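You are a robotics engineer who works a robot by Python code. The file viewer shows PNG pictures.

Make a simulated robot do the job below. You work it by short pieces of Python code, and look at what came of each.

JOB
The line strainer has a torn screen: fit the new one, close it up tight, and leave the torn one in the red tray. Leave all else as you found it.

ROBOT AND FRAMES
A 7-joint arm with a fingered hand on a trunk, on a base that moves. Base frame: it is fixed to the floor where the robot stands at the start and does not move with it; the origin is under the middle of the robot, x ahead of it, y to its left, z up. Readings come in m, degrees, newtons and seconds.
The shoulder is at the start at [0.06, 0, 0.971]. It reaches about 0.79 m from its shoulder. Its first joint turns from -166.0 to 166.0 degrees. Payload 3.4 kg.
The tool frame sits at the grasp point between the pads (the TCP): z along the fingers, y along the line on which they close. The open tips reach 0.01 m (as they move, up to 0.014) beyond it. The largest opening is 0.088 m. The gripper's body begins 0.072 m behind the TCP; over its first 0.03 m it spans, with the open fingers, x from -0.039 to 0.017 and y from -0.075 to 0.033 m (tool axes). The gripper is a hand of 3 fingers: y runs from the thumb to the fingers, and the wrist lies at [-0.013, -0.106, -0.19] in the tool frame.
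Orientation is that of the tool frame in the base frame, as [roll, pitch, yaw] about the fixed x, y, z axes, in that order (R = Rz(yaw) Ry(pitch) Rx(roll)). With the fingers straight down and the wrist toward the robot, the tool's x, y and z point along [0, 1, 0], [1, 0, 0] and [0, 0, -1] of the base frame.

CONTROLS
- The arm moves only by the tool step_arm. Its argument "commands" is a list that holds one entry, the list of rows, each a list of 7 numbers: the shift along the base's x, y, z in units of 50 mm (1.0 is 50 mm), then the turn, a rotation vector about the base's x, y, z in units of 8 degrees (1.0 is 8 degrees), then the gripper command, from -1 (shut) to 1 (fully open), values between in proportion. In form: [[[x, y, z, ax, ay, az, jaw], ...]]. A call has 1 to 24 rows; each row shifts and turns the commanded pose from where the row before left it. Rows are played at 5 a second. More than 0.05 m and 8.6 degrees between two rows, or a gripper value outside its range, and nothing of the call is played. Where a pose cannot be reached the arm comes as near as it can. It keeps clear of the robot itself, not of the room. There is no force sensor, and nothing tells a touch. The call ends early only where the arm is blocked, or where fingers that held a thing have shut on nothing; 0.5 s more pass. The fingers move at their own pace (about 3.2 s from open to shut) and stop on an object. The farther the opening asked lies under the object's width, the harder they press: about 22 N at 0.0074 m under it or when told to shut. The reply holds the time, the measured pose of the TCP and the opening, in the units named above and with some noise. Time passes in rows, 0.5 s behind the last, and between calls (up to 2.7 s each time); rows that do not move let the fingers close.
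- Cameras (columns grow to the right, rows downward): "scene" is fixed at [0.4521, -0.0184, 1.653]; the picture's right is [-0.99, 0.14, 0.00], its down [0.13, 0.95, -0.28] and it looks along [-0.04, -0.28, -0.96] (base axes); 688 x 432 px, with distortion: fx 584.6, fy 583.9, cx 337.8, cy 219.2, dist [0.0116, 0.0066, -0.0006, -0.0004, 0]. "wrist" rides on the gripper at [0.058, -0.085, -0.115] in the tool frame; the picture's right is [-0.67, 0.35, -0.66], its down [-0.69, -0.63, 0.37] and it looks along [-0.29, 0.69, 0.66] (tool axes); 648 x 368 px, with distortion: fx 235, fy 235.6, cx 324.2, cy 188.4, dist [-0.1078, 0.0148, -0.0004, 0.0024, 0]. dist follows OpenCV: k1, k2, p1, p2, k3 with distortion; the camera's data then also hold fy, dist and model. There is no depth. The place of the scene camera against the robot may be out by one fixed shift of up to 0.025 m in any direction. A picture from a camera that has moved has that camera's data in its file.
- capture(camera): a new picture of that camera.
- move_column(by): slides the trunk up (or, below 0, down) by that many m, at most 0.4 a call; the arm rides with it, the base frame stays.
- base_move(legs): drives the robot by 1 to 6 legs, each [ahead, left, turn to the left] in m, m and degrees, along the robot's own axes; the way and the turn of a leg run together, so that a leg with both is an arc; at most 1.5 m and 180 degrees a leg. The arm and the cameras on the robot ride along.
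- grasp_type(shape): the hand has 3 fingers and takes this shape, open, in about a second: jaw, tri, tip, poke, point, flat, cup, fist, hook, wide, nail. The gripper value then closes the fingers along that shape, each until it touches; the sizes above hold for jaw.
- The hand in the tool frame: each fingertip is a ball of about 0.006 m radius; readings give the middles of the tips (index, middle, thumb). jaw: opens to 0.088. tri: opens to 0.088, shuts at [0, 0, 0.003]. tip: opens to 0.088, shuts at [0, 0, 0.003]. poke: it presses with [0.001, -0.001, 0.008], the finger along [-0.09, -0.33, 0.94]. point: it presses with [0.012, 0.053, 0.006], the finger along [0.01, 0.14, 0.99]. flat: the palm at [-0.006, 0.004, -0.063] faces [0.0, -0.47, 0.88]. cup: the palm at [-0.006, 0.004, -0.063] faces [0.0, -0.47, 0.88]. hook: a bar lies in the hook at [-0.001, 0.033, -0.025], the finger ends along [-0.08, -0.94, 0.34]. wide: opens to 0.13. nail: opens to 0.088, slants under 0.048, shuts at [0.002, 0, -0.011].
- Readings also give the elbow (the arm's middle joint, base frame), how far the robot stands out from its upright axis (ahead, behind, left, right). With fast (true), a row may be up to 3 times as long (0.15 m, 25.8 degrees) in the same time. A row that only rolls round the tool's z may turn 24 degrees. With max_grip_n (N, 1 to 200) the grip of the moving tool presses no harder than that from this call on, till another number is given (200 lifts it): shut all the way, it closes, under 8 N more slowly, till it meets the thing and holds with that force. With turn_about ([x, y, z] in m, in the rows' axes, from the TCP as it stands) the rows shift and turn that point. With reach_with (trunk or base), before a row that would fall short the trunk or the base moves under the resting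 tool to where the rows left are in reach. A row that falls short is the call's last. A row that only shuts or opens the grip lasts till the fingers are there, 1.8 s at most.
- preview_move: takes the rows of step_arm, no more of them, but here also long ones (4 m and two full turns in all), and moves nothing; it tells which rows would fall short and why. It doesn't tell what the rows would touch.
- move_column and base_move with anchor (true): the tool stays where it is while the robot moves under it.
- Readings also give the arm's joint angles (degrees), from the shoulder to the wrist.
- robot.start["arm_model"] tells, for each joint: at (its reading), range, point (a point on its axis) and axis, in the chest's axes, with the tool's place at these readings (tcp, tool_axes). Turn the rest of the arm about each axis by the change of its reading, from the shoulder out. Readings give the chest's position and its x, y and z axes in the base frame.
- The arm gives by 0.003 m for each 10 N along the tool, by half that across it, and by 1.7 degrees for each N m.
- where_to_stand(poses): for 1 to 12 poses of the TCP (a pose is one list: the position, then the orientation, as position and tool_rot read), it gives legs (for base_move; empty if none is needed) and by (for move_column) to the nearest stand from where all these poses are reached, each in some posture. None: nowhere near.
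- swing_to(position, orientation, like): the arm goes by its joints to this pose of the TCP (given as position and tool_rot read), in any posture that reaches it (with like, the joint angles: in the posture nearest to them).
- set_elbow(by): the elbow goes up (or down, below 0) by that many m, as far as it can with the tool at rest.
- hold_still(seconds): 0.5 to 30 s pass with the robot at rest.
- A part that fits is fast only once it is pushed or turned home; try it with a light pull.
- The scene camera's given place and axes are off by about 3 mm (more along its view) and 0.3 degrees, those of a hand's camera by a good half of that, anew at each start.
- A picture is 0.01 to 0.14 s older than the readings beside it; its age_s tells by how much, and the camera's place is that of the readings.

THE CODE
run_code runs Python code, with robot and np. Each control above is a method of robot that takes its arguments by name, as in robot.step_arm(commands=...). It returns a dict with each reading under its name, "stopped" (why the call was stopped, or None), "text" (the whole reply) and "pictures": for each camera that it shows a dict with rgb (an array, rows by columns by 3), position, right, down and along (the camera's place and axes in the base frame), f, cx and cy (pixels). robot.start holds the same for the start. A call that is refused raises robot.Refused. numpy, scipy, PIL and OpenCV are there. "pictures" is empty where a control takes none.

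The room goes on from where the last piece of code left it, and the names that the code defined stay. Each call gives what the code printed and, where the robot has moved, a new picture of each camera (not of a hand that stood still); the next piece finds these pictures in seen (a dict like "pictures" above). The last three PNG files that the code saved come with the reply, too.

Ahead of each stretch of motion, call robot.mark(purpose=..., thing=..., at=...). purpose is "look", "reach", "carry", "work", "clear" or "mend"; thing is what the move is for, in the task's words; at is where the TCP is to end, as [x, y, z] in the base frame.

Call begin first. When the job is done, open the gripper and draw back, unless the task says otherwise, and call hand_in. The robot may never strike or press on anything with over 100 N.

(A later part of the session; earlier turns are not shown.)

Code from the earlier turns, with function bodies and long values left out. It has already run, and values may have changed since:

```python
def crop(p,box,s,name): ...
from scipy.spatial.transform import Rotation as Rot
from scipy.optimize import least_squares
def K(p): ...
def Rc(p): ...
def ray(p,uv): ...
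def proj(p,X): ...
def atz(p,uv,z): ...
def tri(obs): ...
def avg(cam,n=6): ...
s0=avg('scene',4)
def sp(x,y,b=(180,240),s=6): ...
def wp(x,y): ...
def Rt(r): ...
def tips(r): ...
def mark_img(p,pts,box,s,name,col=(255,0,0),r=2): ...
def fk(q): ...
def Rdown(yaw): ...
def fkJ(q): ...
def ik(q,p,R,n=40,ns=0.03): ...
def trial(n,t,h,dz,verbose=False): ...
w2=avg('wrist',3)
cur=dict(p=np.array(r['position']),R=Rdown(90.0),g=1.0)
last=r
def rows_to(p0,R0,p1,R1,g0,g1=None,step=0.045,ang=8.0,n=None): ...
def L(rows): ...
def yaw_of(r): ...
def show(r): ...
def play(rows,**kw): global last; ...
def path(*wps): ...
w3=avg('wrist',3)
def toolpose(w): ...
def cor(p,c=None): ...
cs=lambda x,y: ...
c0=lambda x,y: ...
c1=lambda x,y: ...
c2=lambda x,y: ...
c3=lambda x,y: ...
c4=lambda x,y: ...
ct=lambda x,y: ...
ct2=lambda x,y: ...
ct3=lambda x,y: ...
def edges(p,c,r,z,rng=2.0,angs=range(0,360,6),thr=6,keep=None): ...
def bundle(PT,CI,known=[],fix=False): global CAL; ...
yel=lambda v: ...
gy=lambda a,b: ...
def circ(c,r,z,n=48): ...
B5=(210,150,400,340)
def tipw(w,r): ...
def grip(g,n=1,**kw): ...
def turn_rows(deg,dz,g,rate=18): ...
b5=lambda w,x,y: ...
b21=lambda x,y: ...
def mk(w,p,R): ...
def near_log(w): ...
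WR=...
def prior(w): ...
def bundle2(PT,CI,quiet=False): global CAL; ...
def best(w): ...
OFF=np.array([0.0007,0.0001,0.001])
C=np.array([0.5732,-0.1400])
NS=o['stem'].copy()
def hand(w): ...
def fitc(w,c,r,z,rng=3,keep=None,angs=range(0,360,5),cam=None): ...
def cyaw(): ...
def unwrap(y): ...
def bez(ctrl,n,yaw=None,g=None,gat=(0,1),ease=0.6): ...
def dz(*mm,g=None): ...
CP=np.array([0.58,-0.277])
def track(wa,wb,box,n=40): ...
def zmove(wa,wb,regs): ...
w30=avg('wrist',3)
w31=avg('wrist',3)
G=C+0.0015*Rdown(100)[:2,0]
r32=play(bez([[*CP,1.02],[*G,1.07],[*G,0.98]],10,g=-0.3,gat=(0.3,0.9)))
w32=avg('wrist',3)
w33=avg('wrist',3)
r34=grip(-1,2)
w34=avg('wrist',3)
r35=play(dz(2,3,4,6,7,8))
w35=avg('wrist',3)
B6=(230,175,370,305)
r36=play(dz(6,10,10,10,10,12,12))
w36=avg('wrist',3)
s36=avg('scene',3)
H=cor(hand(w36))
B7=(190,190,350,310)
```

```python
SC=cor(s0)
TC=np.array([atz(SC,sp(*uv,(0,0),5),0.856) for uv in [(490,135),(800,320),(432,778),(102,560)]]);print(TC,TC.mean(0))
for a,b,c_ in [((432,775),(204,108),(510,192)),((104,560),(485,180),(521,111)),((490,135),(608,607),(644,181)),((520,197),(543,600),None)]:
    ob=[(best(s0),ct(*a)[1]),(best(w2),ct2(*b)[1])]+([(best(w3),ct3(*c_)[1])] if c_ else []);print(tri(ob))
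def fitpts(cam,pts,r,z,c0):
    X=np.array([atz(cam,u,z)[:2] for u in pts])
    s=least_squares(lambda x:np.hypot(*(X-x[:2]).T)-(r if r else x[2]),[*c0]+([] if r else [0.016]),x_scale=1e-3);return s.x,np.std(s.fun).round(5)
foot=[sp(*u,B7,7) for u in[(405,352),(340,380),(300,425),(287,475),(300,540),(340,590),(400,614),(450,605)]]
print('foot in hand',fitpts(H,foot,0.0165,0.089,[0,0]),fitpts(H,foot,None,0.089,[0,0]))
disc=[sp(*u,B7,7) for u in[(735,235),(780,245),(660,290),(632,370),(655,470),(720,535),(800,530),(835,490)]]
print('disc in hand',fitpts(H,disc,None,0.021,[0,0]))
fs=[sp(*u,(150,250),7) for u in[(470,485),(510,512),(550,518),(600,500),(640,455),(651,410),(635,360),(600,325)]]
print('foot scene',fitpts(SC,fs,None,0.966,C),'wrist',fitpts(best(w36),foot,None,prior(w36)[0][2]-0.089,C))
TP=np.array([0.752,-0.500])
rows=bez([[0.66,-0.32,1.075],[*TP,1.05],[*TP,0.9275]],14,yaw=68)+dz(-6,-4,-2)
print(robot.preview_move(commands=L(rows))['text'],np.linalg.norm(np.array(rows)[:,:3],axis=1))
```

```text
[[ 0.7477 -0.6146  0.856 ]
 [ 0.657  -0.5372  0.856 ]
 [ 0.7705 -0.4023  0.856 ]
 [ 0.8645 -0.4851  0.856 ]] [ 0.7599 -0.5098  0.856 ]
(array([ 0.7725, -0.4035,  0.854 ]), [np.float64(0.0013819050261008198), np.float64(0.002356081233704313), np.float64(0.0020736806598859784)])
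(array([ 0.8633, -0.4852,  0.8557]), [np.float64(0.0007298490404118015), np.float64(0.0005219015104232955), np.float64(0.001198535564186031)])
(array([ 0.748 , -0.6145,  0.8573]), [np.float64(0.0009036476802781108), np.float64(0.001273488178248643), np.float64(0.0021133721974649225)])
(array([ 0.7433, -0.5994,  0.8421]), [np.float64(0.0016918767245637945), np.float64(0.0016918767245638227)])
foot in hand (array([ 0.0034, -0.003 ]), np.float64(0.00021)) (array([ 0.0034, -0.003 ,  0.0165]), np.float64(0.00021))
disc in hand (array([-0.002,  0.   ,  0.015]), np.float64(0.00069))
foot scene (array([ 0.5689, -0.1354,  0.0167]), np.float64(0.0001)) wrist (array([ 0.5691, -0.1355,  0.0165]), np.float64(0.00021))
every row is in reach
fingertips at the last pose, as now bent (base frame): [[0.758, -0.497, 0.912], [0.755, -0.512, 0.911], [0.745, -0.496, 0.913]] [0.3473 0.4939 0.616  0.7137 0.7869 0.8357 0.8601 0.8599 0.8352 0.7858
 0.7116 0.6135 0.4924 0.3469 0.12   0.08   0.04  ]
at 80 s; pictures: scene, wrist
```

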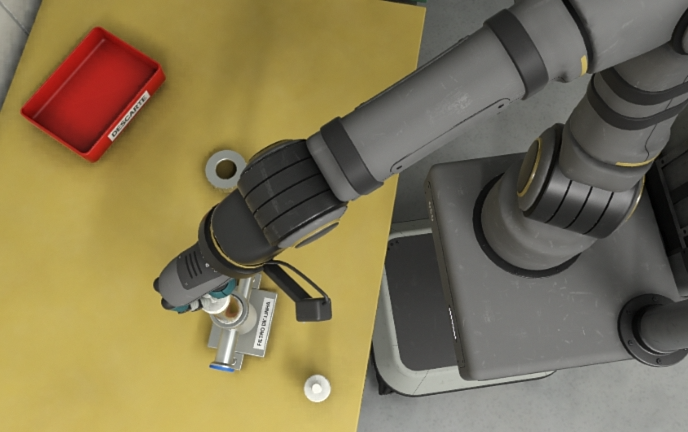

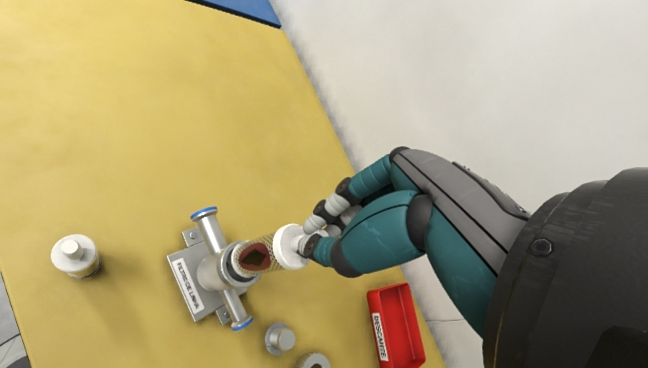

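```python
def align(a):
    a=np.array(a,float);a/=np.linalg.norm(a);v=np.cross(a,[0,0,1]);return Rot.from_rotvec(v/np.linalg.norm(v)*np.arcsin(np.linalg.norm(v))).as_matrix()
def withR(rows,R1,frac=(0,1)):
    rv=Rot.from_matrix(R1@cur['R'].T).as_rotvec(degrees=True);n=len(rows);i0,i1=int(round(frac[0]*n)),int(round(frac[1]*n))
    return [[*w[:3],*(rv/(i1-i0)/8*(i0<=i<i1)),w[6]] for i,w in enumerate(rows)]
Rg=Rdown(68)@align([0.0062,-0.0035,0.086])
robot.mark(purpose='carry',thing='torn screen',at=[*TP,0.916])
rows=withR(bez([[0.66,-0.32,1.075],[*TP,1.05],[*TP,0.924]],15),Rg)
print(robot.preview_move(commands=L(rows))['text'])
r37=play(rows);w37=avg('wrist',3);s37=avg('scene',3);WR[id(w37)]=r37
mark_img(H,np.r_[circ([.0034,-.003],0.0165,0.089)],B7,7,'a.png');crop(s37,(0,0,200,190),5,'b.png')
```

```text
every row is in reach
fingertips at the last pose, as now bent (base frame): [[0.759, -0.497, 0.921], [0.755, -0.512, 0.921], [0.745, -0.496, 0.922]]
t 84.2 pos [0.7533, -0.5012, 0.9229] cmd [ 0.7513 -0.5001  0.923 ] rot [177.5, 3.9, 67.7] open 0.0 q [46.3, 59.2, 37.1, 56.5, -46.5, 35.0, 14.7] trunk 0.056 STOP None
at 84 s; pictures: scene, wrist, a.png, b.png
```

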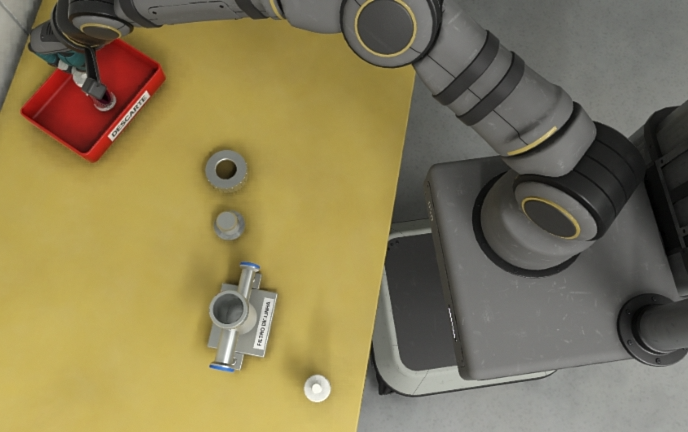

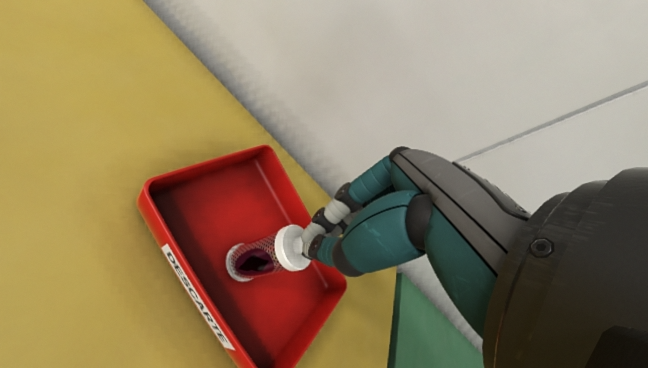

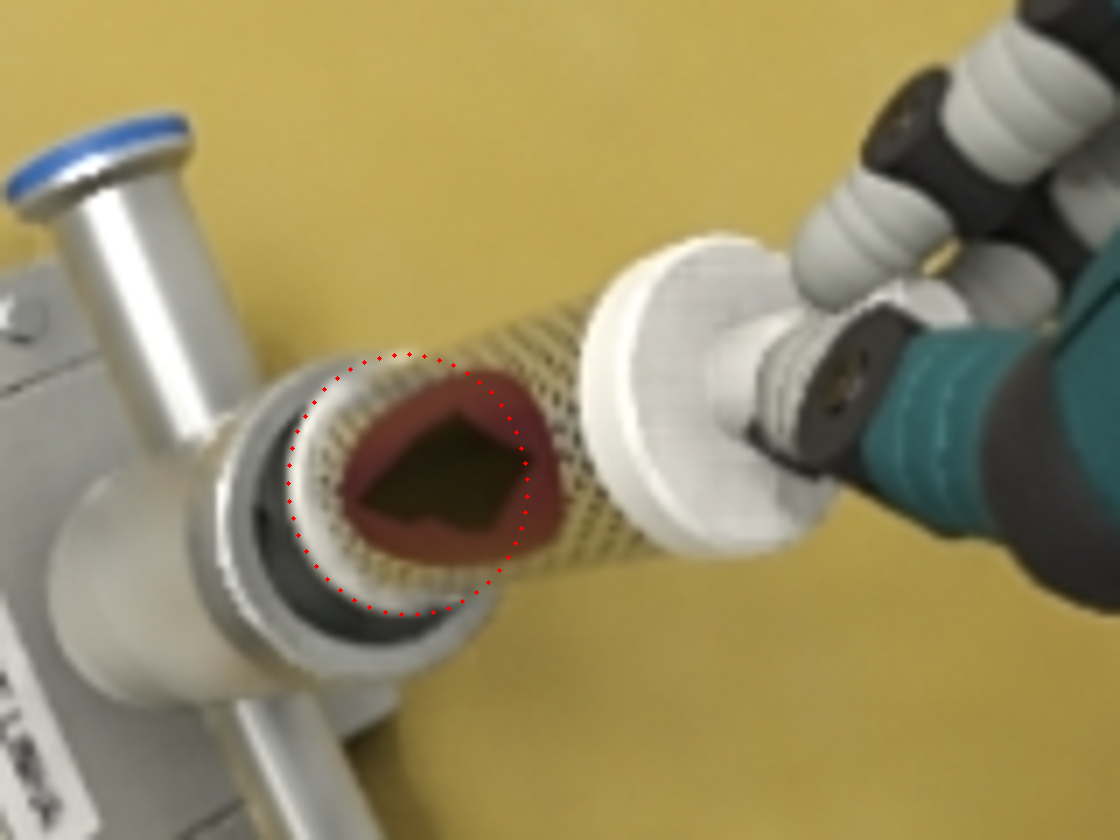

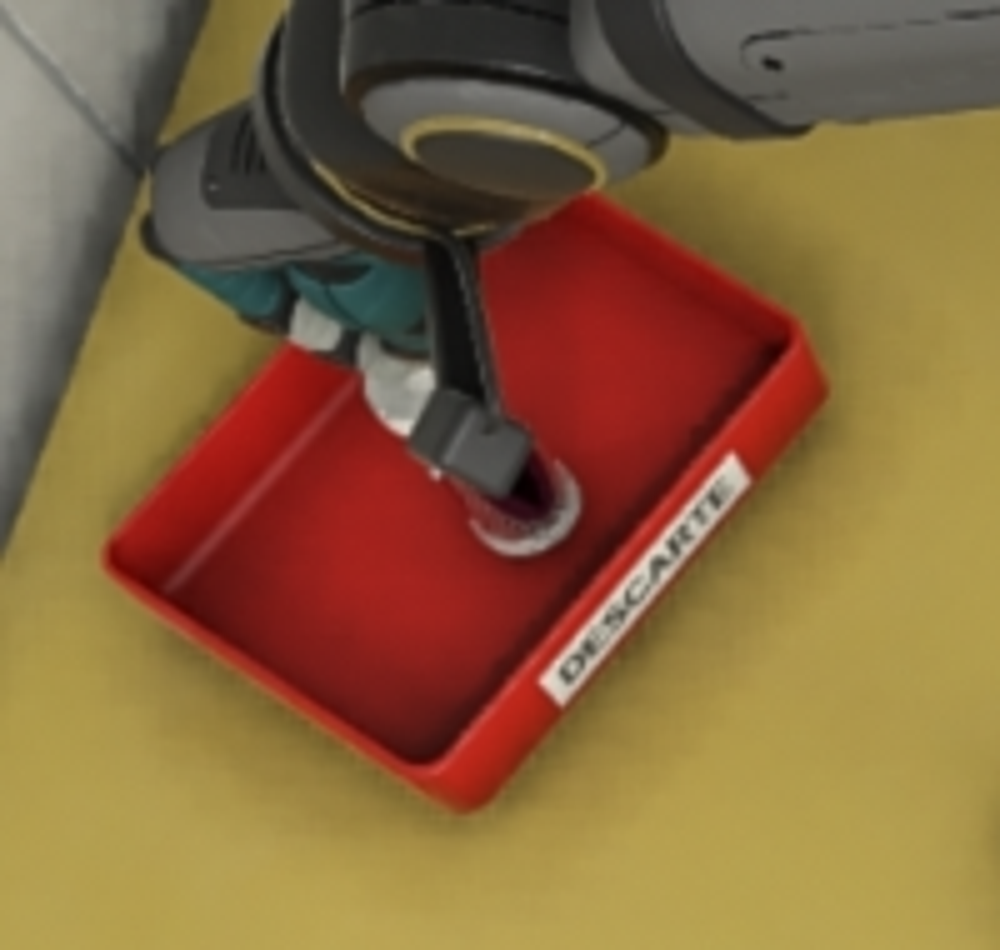

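```python
mark_img(cor(hand(w37)),np.r_[circ([.0034,-.003],0.0165,0.089)],B7,7,'a.png');print(r37['fingertips'],prior(w37)[0])
crop(s37,(190,270,270,350),12,'b.png')
```

```text
[[0.0039, -0.003, 0.0005], [-0.0109, 0.01, 0.0047], [-0.003, -0.0065, 0.0016]] [ 0.7528 -0.5007  0.9226]
at 84 s; pictures: a.png, b.png
```

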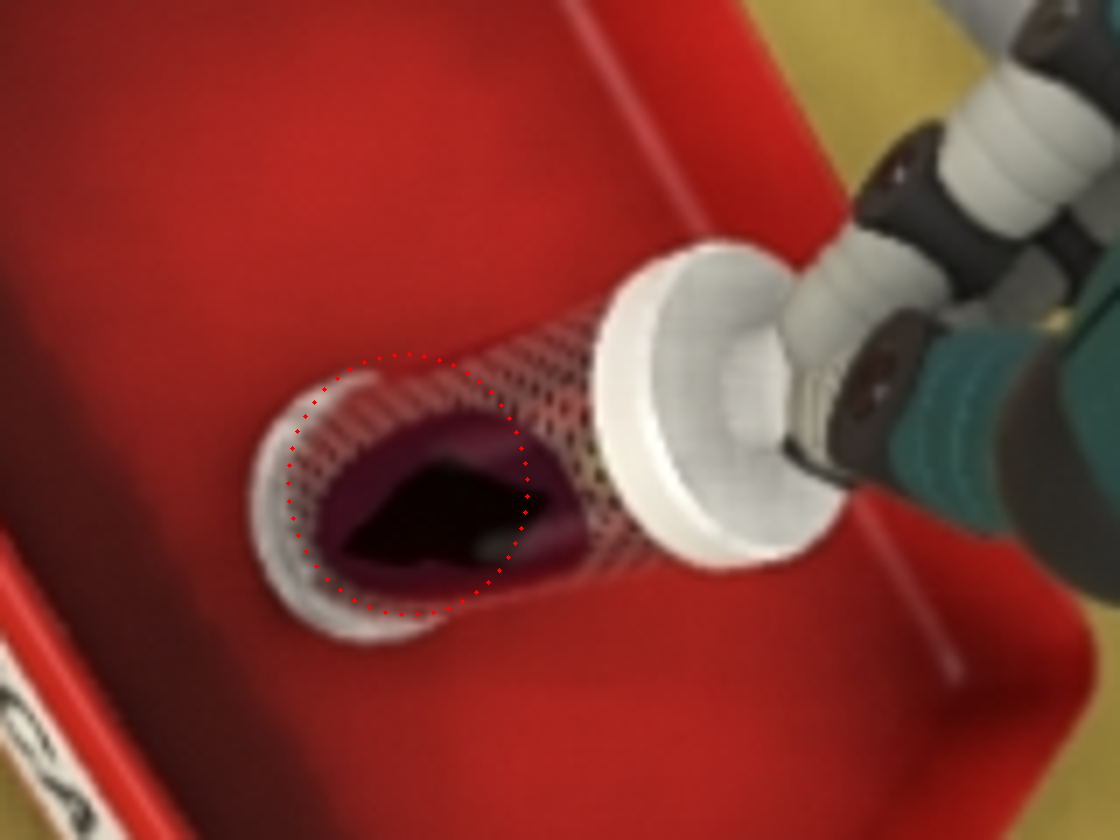

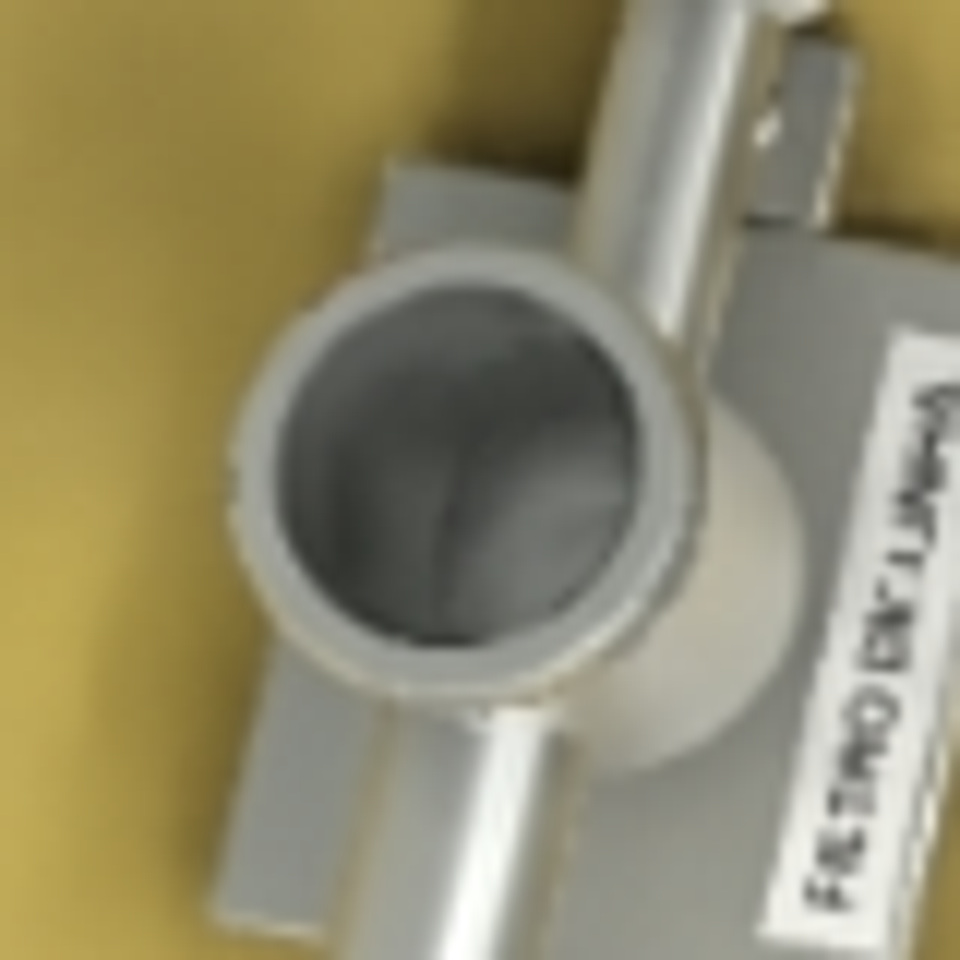

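```python
foot=[sp(*u,B7,7) for u in[(370,372),(310,397),(268,442),(251,505),(265,570),(305,622),(365,644),(420,635)]]
fs=[sp(*u,(0,0),5) for u in[(472,525),(492,550),(522,558),(555,547),(577,522),(582,495),(568,468)]]
for z in(0.828,0.832,0.836,0.840): print(z,fitpts(SC,fs,None,z,TP),fitpts(best(w37),foot,None,z,TP))
print(fitpts(H,foot,None,0.088,[0,0]))
dl=[sp(*u,B7,7) for u in[(700,242),(640,275),(605,325),(594,390),(615,480),(660,545),(710,569)]]
print(fitpts(H,dl,None,0.025,[0,0]),fitpts(best(w37),dl,None,0.898,TP))
```

```text
0.828 (array([ 0.7511, -0.502 ,  0.0172]), np.float64(0.00017)) (array([ 0.7497, -0.5023,  0.0173]), np.float64(0.0002))
0.832 (array([ 0.7496, -0.4997,  0.0171]), np.float64(0.00017)) (array([ 0.7487, -0.5004,  0.0169]), np.float64(0.00019))
0.836 (array([ 0.7482, -0.4974,  0.0171]), np.float64(0.00017)) (array([ 0.7476, -0.4984,  0.0166]), np.float64(0.00019))
0.84 (array([ 0.7467, -0.4951,  0.017 ]), np.float64(0.00017)) (array([ 0.7465, -0.4965,  0.0162]), np.float64(0.00019))
(array([ 0.0052, -0.0084,  0.0167]), np.float64(0.00017))
(array([-0.0034, -0.0006,  0.0173]), np.float64(0.00015)) (array([ 0.7509, -0.5045,  0.017 ]), np.float64(0.00019))
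at 84 s; pictures: none, as the robot has not moved
```

```python
Rw=align([0.003,-0.0063,0.062])
r38=play(withR(dz(-3,-3,-2.5),Rw@cur['R'],(0,0.67)));w38=avg('wrist',3);s38=avg('scene',3);WR[id(w38)]=r38;print(r38['fingertips'],prior(w38)[0])
crop(w38,B7,7,'a.png');crop(s38,(0,0,200,190),5,'b.png')
```

```text
t 85.4 pos [0.7522, -0.4999, 0.9186] cmd [ 0.7513 -0.5001  0.9145] rot [172.7, 8.4, 67.2] open 0.0 q [43.0, 53.9, 28.4, 65.6, -53.2, 25.1, 25.9] trunk 0.056 STOP None
[[0.0039, -0.0027, -0.0006], [-0.0113, 0.009, 0.0045], [-0.0017, -0.007, 0.0023]] [ 0.7518 -0.5007  0.9169]
at 85 s; pictures: scene, wrist, a.png, b.png
```

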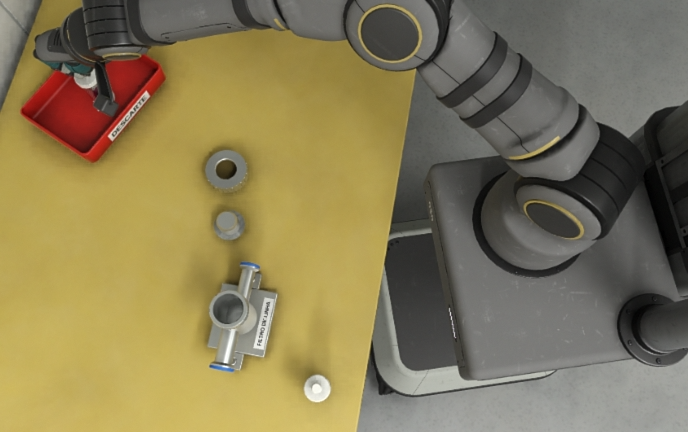

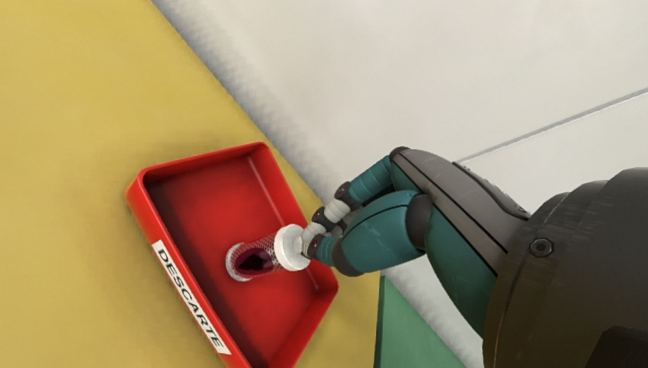

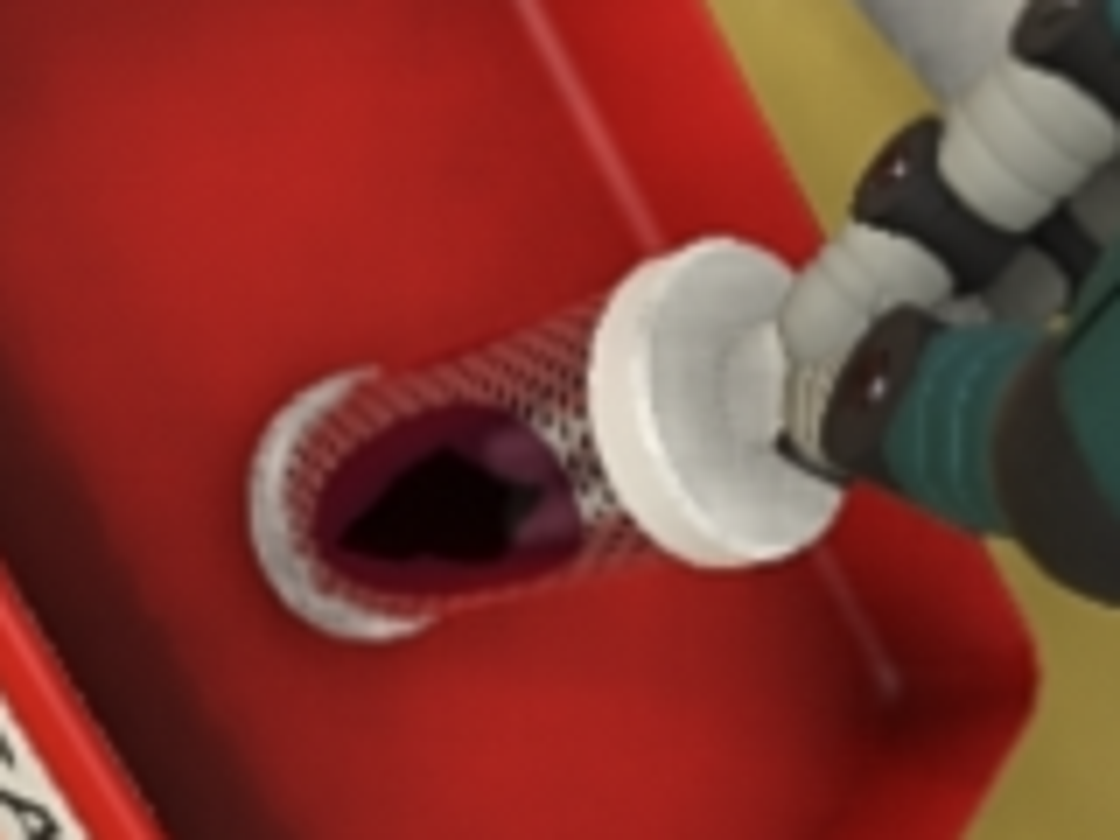

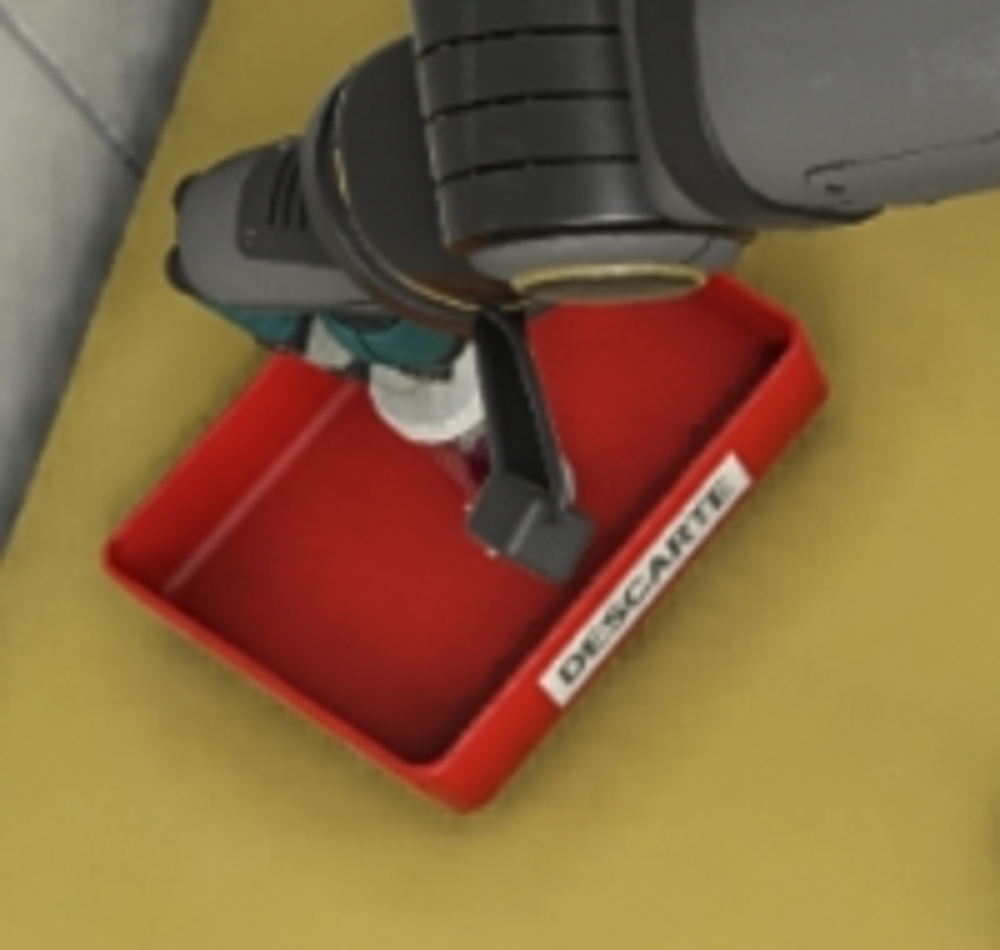

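```python
robot.mark(purpose='clear',thing='torn screen',at=[*TP,0.95])
r39=play([[0,0,0.02,0,0,0,-0.8],[0,0,0.02,0,0,0,-0.6],[0,0,0,0,0,0,-0.2]]);w39=avg('wrist',3);print(r39['fingertips'])
crop(w39,B7,7,'a.png')
```

```text
t 86.8 pos [0.7513, -0.5007, 0.9171] cmd [ 0.7513 -0.5001  0.9165] rot [172.9, 8.3, 67.1] open 0.0364 q [43.1, 54.0, 28.5, 65.5, -53.0, 25.2, 25.6] trunk 0.056 STOP None
[[0.0042, 0.0265, 0.0027], [-0.0088, 0.0251, 0.0037], [0.0005, -0.0243, 0.0017]]
at 87 s; pictures: scene, wrist, a.png
```

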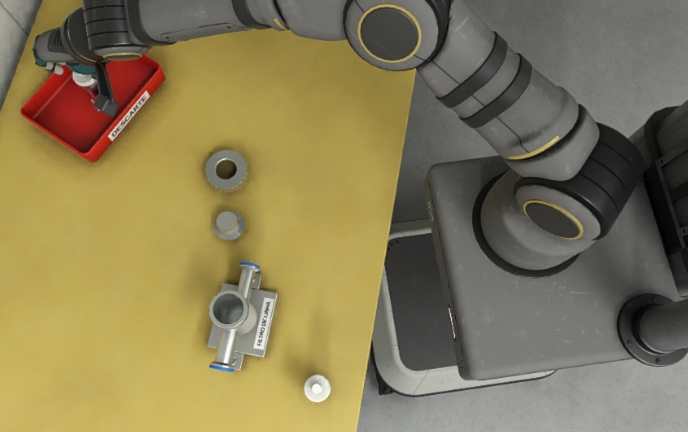

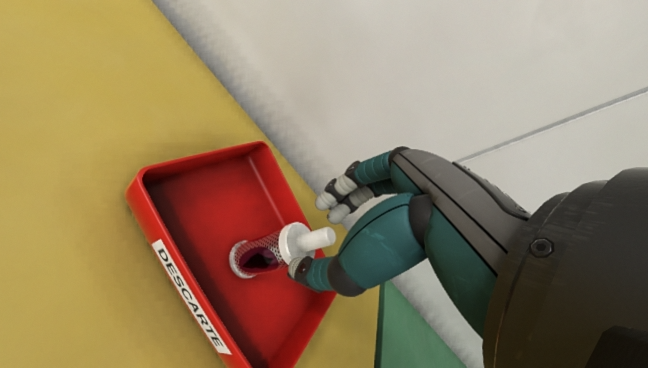

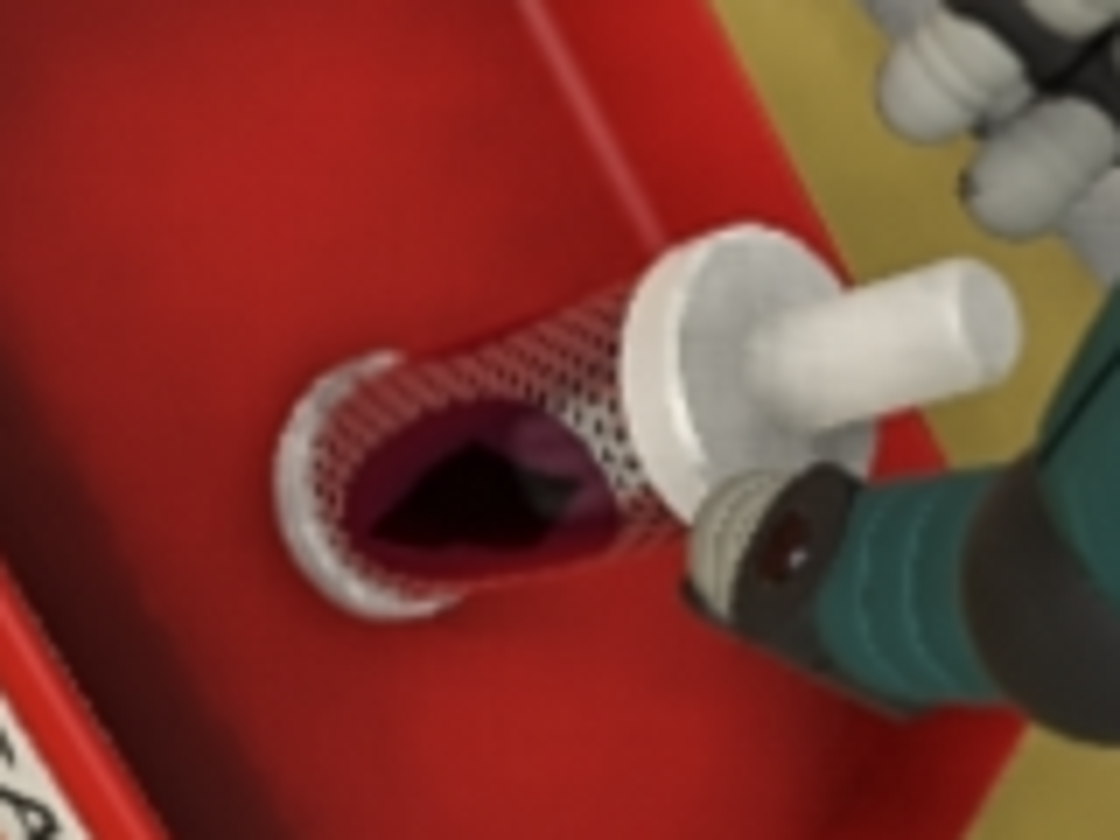

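```python
GN=NS[:2]+0.002*Rdown(75)[:2,0]
robot.mark(purpose='reach',thing='new screen',at=[*GN,0.9125])
r0=dz(8,16);sv=cur['p'].copy();cur['p']=sv+[0,0,0.024]
rows=withR(bez([[0.73,-0.46,1.02],[0.54,-0.15,1.02],[*GN,1.06],[*GN,0.938]],18,g=-0.3),Rdown(75),(0,0.6));cur['p']=sv
rows=r0+rows
print(robot.preview_move(commands=L(rows))['text'],np.linalg.norm(np.array(rows)[:,:3],axis=1).max());print((sv+np.cumsum(np.array(rows)[:,:3],0)*0.05)[-9:])
r40=play(rows);w40=avg('wrist',3);s40=avg('scene',3);WR[id(w40)]=r40
mark_img(best(w40),np.r_[circ(NS,0.006,NS[2],12),circ(NS,0.0165,0.8925),circ(NS,0.0165,0.8245)],B7,7,'a.png')
```

```text
every row is in reach
fingertips at the last pose, as now bent (base frame): [[0.508, -0.034, 0.935], [0.503, -0.047, 0.935], [0.458, -0.026, 0.936]] 0.8670079617718217
[[ 0.5842 -0.2169  1.0187]
 [ 0.5629 -0.1801  1.0203]
 [ 0.5425 -0.1444  1.02  ]
 [ 0.5234 -0.1107  1.017 ]
 [ 0.5063 -0.0799  1.0099]
 [ 0.4924 -0.0545  0.9962]
 [ 0.4841 -0.039   0.9751]
 [ 0.4812 -0.0334  0.9535]
 [ 0.4808 -0.0324  0.937 ]]
t 92.2 pos [0.4817, -0.032, 0.9369] cmd [ 0.4808 -0.0324  0.937 ] rot [179.8, 0.1, 74.8] open 0.0317 q [46.4, -24.7, 83.9, 136.2, -13.6, 25.3, 68.0] trunk 0.056 STOP None
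at 92 s; pictures: scene, wrist, a.png
```

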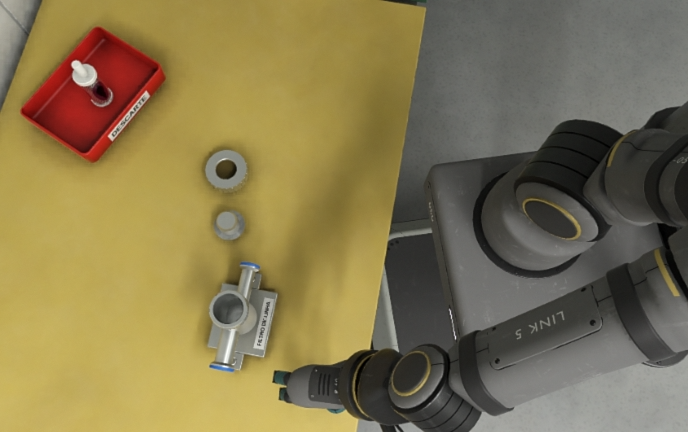

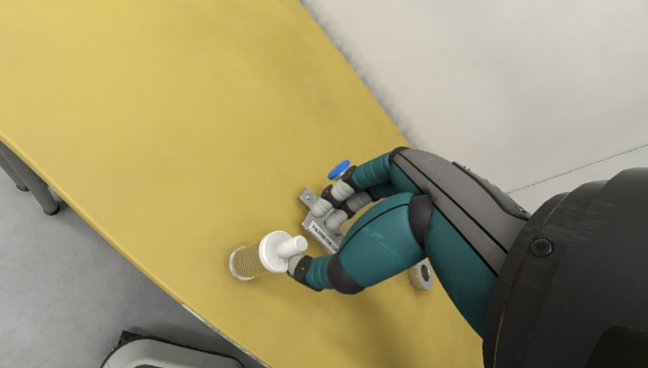

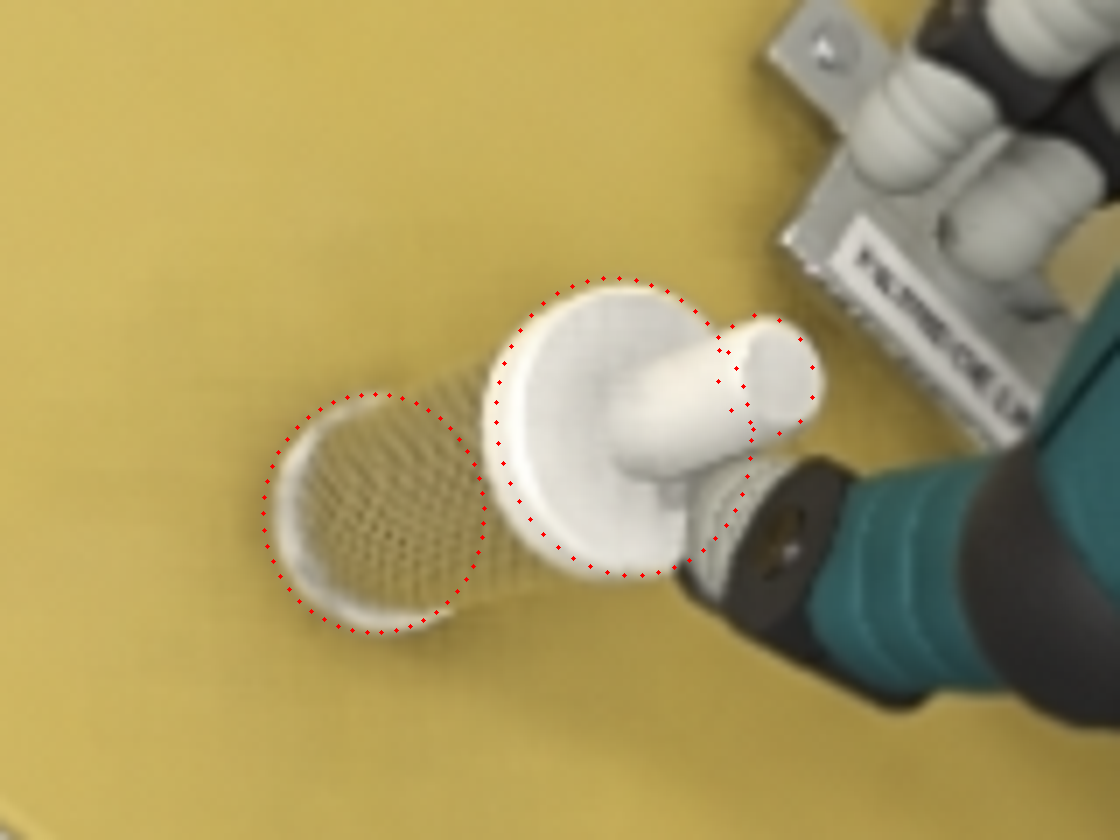

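```python
u=sp(782,372,B7,7);X=atz(H,u,0.938-NS[2]);print(X, 'old:',atz(H,sp(714,452,(220,195),9),0.020),atz(H,sp(636,440,B6,7),-0.005))
d=cur['R']@np.array([X[0]+0.002,X[1]-0.0005,0]);d[2]=0;print(d)
assert np.linalg.norm(d)<0.003
play(path(dict(d=d+[0,0,-0.02],n=2),dict(d=[0,0,-0.0055],n=1)));w41=avg('wrist',3);WR[id(w41)]=last
r42=grip(-1,2,max_grip_n=7);w42=avg('wrist',3);WR[id(w42)]=r42;print(r42['fingertips'])
crop(w41,B7,6,'a.png');crop(w42,B7,6,'b.png')
```

```text
[-0.0032  0.0021  0.0194] old: [-0.0026 -0.0002  0.02  ] [-0.0019 -0.0013 -0.005 ]
[ 0.0012 -0.0016  0.    ]
t 93.2 pos [0.4835, -0.0323, 0.9127] cmd [ 0.4819 -0.034   0.9115] rot [179.8, 0.2, 74.8] open 0.0317 q [55.7, -26.7, 93.7, 137.2, -12.8, 20.3, 69.8] trunk 0.056 STOP None
t 95.2 pos [0.4835, -0.0324, 0.9127] cmd [ 0.4819 -0.034   0.9115] rot [179.8, 0.2, 74.8] open 0.0049 q [55.7, -26.7, 93.6, 137.3, -12.8, 20.2, 69.8] trunk 0.056 STOP None
[[0.0059, 0.0066, 0.003], [-0.0096, 0.0086, 0.0029], [-0.0001, -0.0104, 0.0015]]
at 95 s; pictures: scene, wrist, a.png, b.png
```

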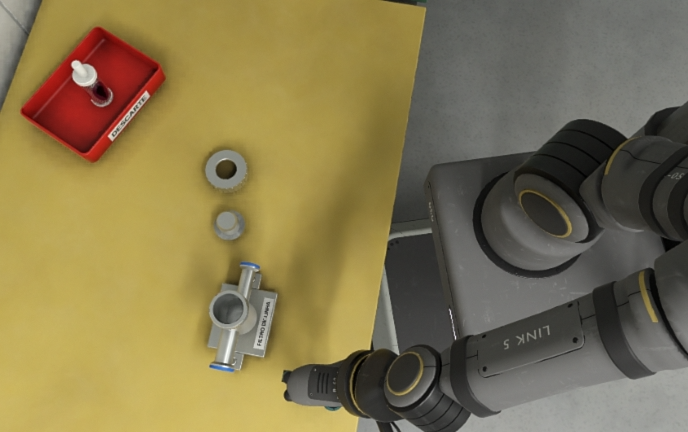

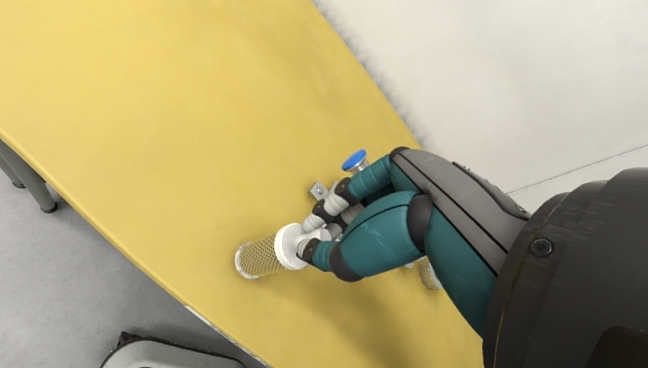

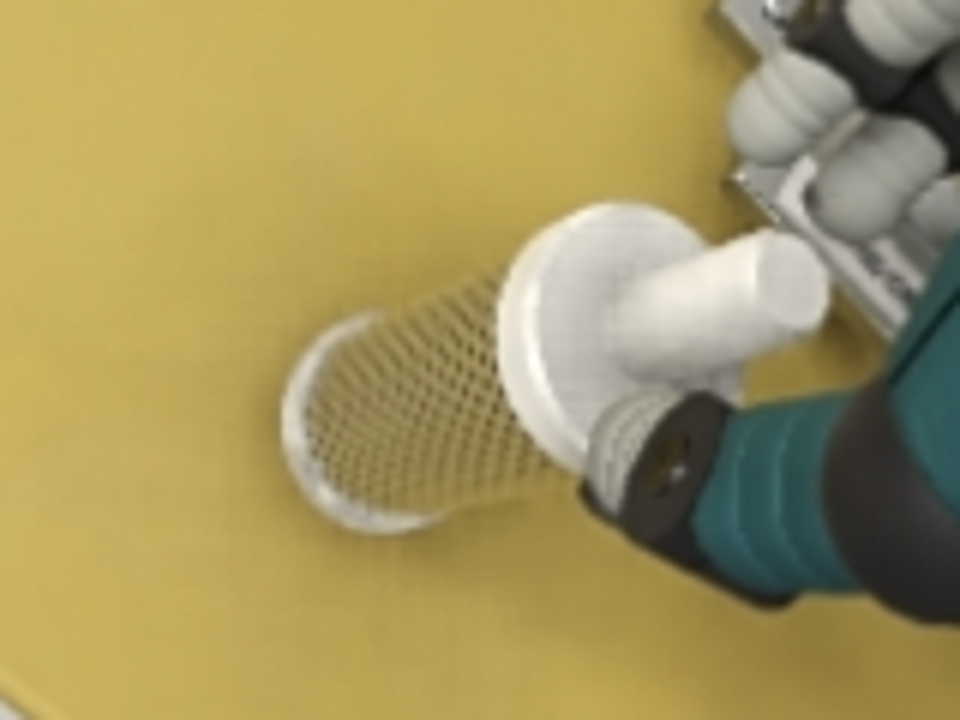

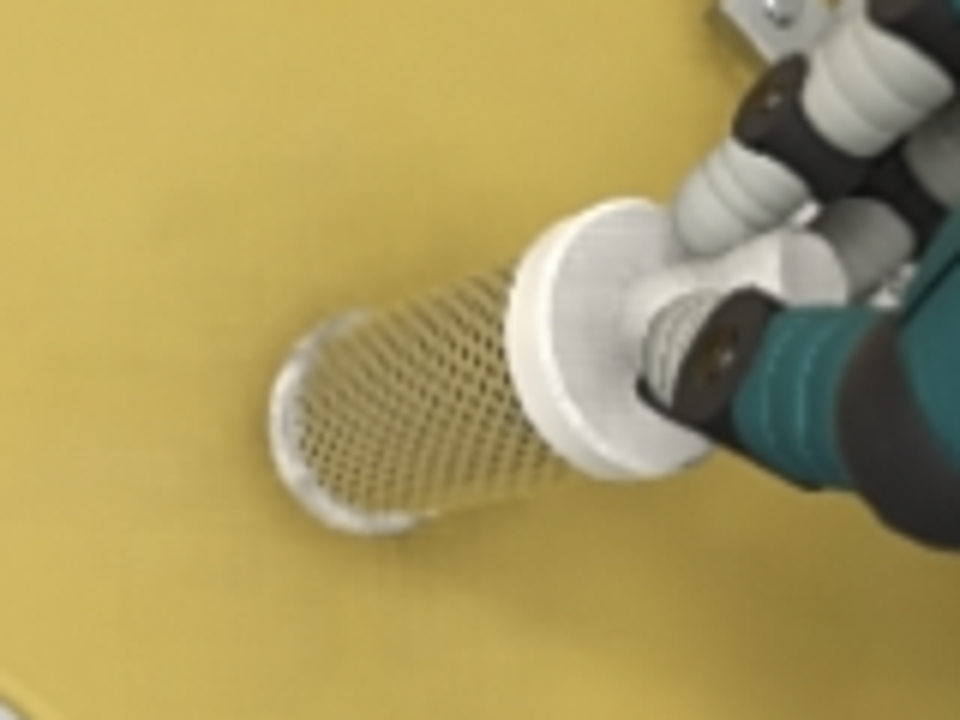

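```python
robot.mark(purpose='carry',thing='new screen',at=[*C,0.954])
p0=cur['p']+OFF
rows=bez([[*p0[:2],1.06],[*(p0[:2]+0.2*(C-p0[:2])),1.08],[*(C+[0.002,0]),1.045]],12,yaw=100)
Y=p0+np.cumsum(np.array(rows)[:,:3],0)*0.05;print(np.c_[np.linalg.norm(Y[:,:2]-C,axis=1),Y[:,2]-0.091-0.9425])
r43=play(rows);w43=avg('wrist',3);s43=avg('scene',3);WR[id(w43)]=r43;print(r43['fingertips'],prior(w43)[0])
B8=(215,210,325,300);B9=(190,275,260,340)
mark_img(best(w43),circ(C,0.0178,0.942),B8,10,'a.png');mark_img(best(s43),circ(C,0.0178,0.942),B9,14,'b.png')
```

```text
[[ 0.1394 -0.1093]
 [ 0.1391 -0.0923]
 [ 0.138  -0.071 ]
 [ 0.1356 -0.0465]
 [ 0.1303 -0.0204]
 [ 0.1191  0.0049]
 [ 0.0978  0.0222]
 [ 0.0716  0.0264]
 [ 0.0472  0.0239]
 [ 0.0263  0.0193]
 [ 0.01    0.0149]
 [ 0.002   0.0115]]
t 98.5 pos [0.5755, -0.1414, 1.0451] cmd [ 0.5745 -0.1401  1.044 ] rot [179.6, 0.0, 99.7] open 0.0038 q [6.0, -8.3, 11.4, 120.9, 8.3, 30.2, -9.8] trunk 0.056 STOP None
[[0.0064, 0.0052, 0.0034], [-0.0089, 0.0071, 0.0031], [-0.0004, -0.0099, 0.0027]] [ 0.5753 -0.1416  1.0448]
at 99 s; pictures: scene, wrist, a.png, b.png
```

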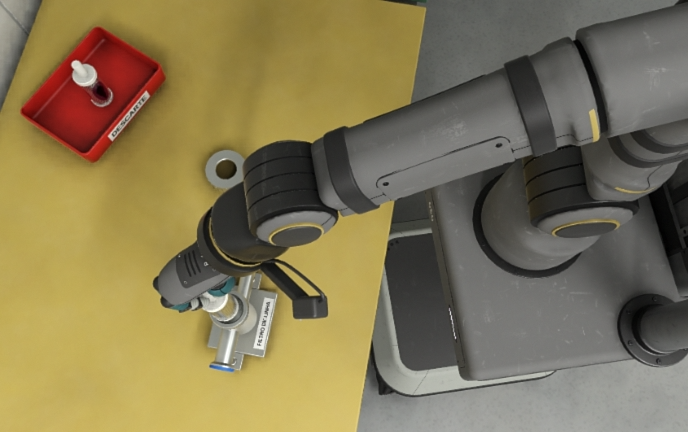

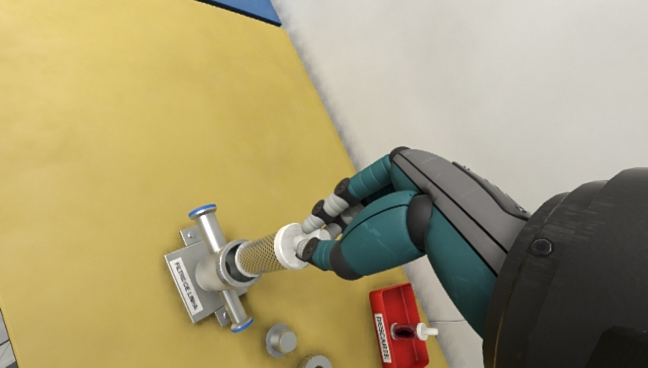

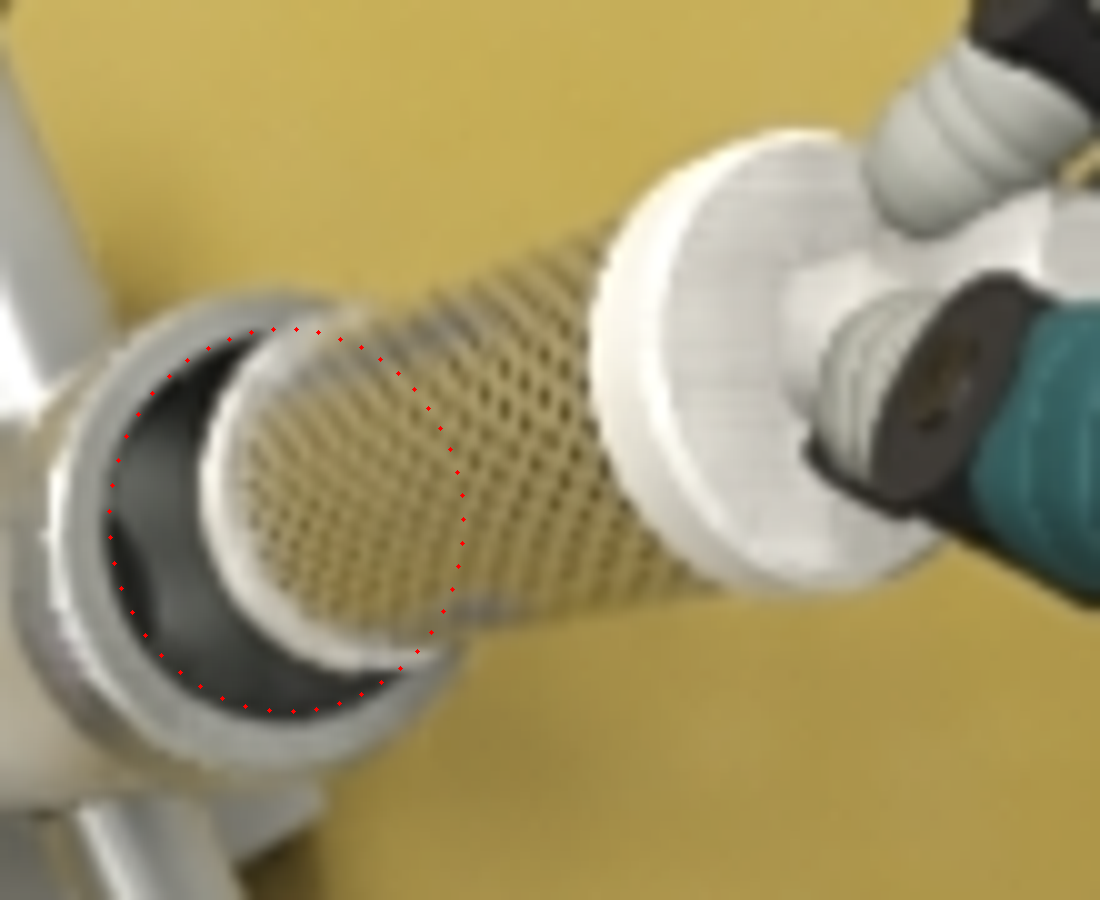

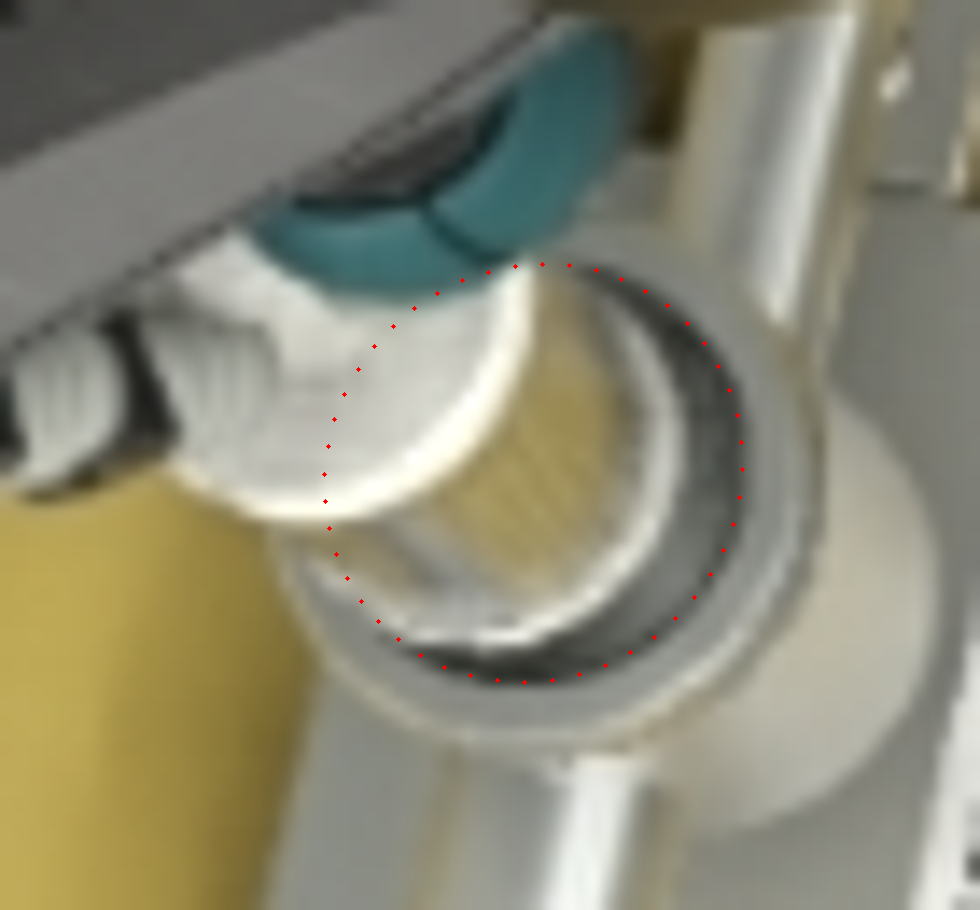

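```python
W=best(w43);zt=prior(w43)[0][2]
fw=[sp(*u,B8,10) for u in[(350,308),(280,332),(225,385),(199,470),(212,550),(260,625),(330,668),(400,670)]]
fs=[sp(*u,B9,14) for u in[(305,572),(370,627),(450,649),(520,645),(600,602),(660,528),(684,430),(660,338),(615,290)]]
dw=[sp(*u,B8,10) for u in[(700,160),(630,222),(598,290),(589,360),(610,450),(665,538),(740,586)]]
ds=[sp(*u,B9,14) for u in[(180,482),(240,513),(320,521),(400,503),(470,450),(520,375),(535,290)]]
bw=[sp(*u,B8,10) for u in[(250,335),(170,378),(122,445),(107,530),(130,620),(190,687),(280,716),(360,700)]]
bs=[sp(*u,B9,14) for u in[(590,270),(680,315),(735,400),(742,500),(700,595),(620,662),(530,683),(430,660)]]
print('foot',fitpts(W,fw,None,zt-0.088,C),fitpts(SC,fs,None,zt-0.088,C))
print('disc',fitpts(W,dw,0.0167,zt-0.024,C),fitpts(SC,ds,None,zt-0.024,C))
print('bore',fitpts(W,bw,None,0.942,C),fitpts(SC,bs,None,0.942,C))
```

```text
foot (array([ 0.5744, -0.1405,  0.0163]), np.float64(0.00011)) (array([ 0.5752, -0.1406,  0.0172]), np.float64(0.00013))
disc (array([ 0.5745, -0.1435]), np.float64(0.00025)) (array([ 0.575 , -0.1426,  0.0165]), np.float64(6e-05))
bore (array([ 0.5728, -0.1402,  0.0179]), np.float64(6e-05)) (array([ 0.573 , -0.1398,  0.0178]), np.float64(3e-05))
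at 99 s; pictures: none, as the robot has not moved
```

```python
Rw=align([0.0,-0.0025,0.064])
r44=play(path(dict(d=[-0.0019,0.0039,-0.009],R=Rw@cur['R'],n=3)));w44=avg('wrist',3);s44=avg('scene',3);WR[id(w44)]=r44;zt=prior(w44)[0][2];print(r44['fingertips'],prior(w44)[0])
mark_img(best(w44),np.r_[circ(C,0.0178,0.942),circ(C,0.0165,zt-0.088),circ(C,0.0165,zt-0.024)],B8,10,'a.png');mark_img(best(s44),np.r_[circ(C,0.0165,zt-0.088),circ(C,0.0165,zt-0.024)],B9,14,'b.png')
```

```text
t 99.5 pos [0.5732, -0.135, 1.0355] cmd [ 0.5726 -0.1362  1.035 ] rot [-179.7, 2.1, 99.7] open 0.0038 q [6.6, -7.7, 14.3, 121.8, 2.5, 28.9, -4.1] trunk 0.056 STOP None
[[0.0064, 0.0052, 0.0034], [-0.0089, 0.0071, 0.0031], [-0.0004, -0.0099, 0.0027]] [ 0.5731 -0.1355  1.0357]
at 99 s; pictures: scene, wrist, a.png, b.png
```

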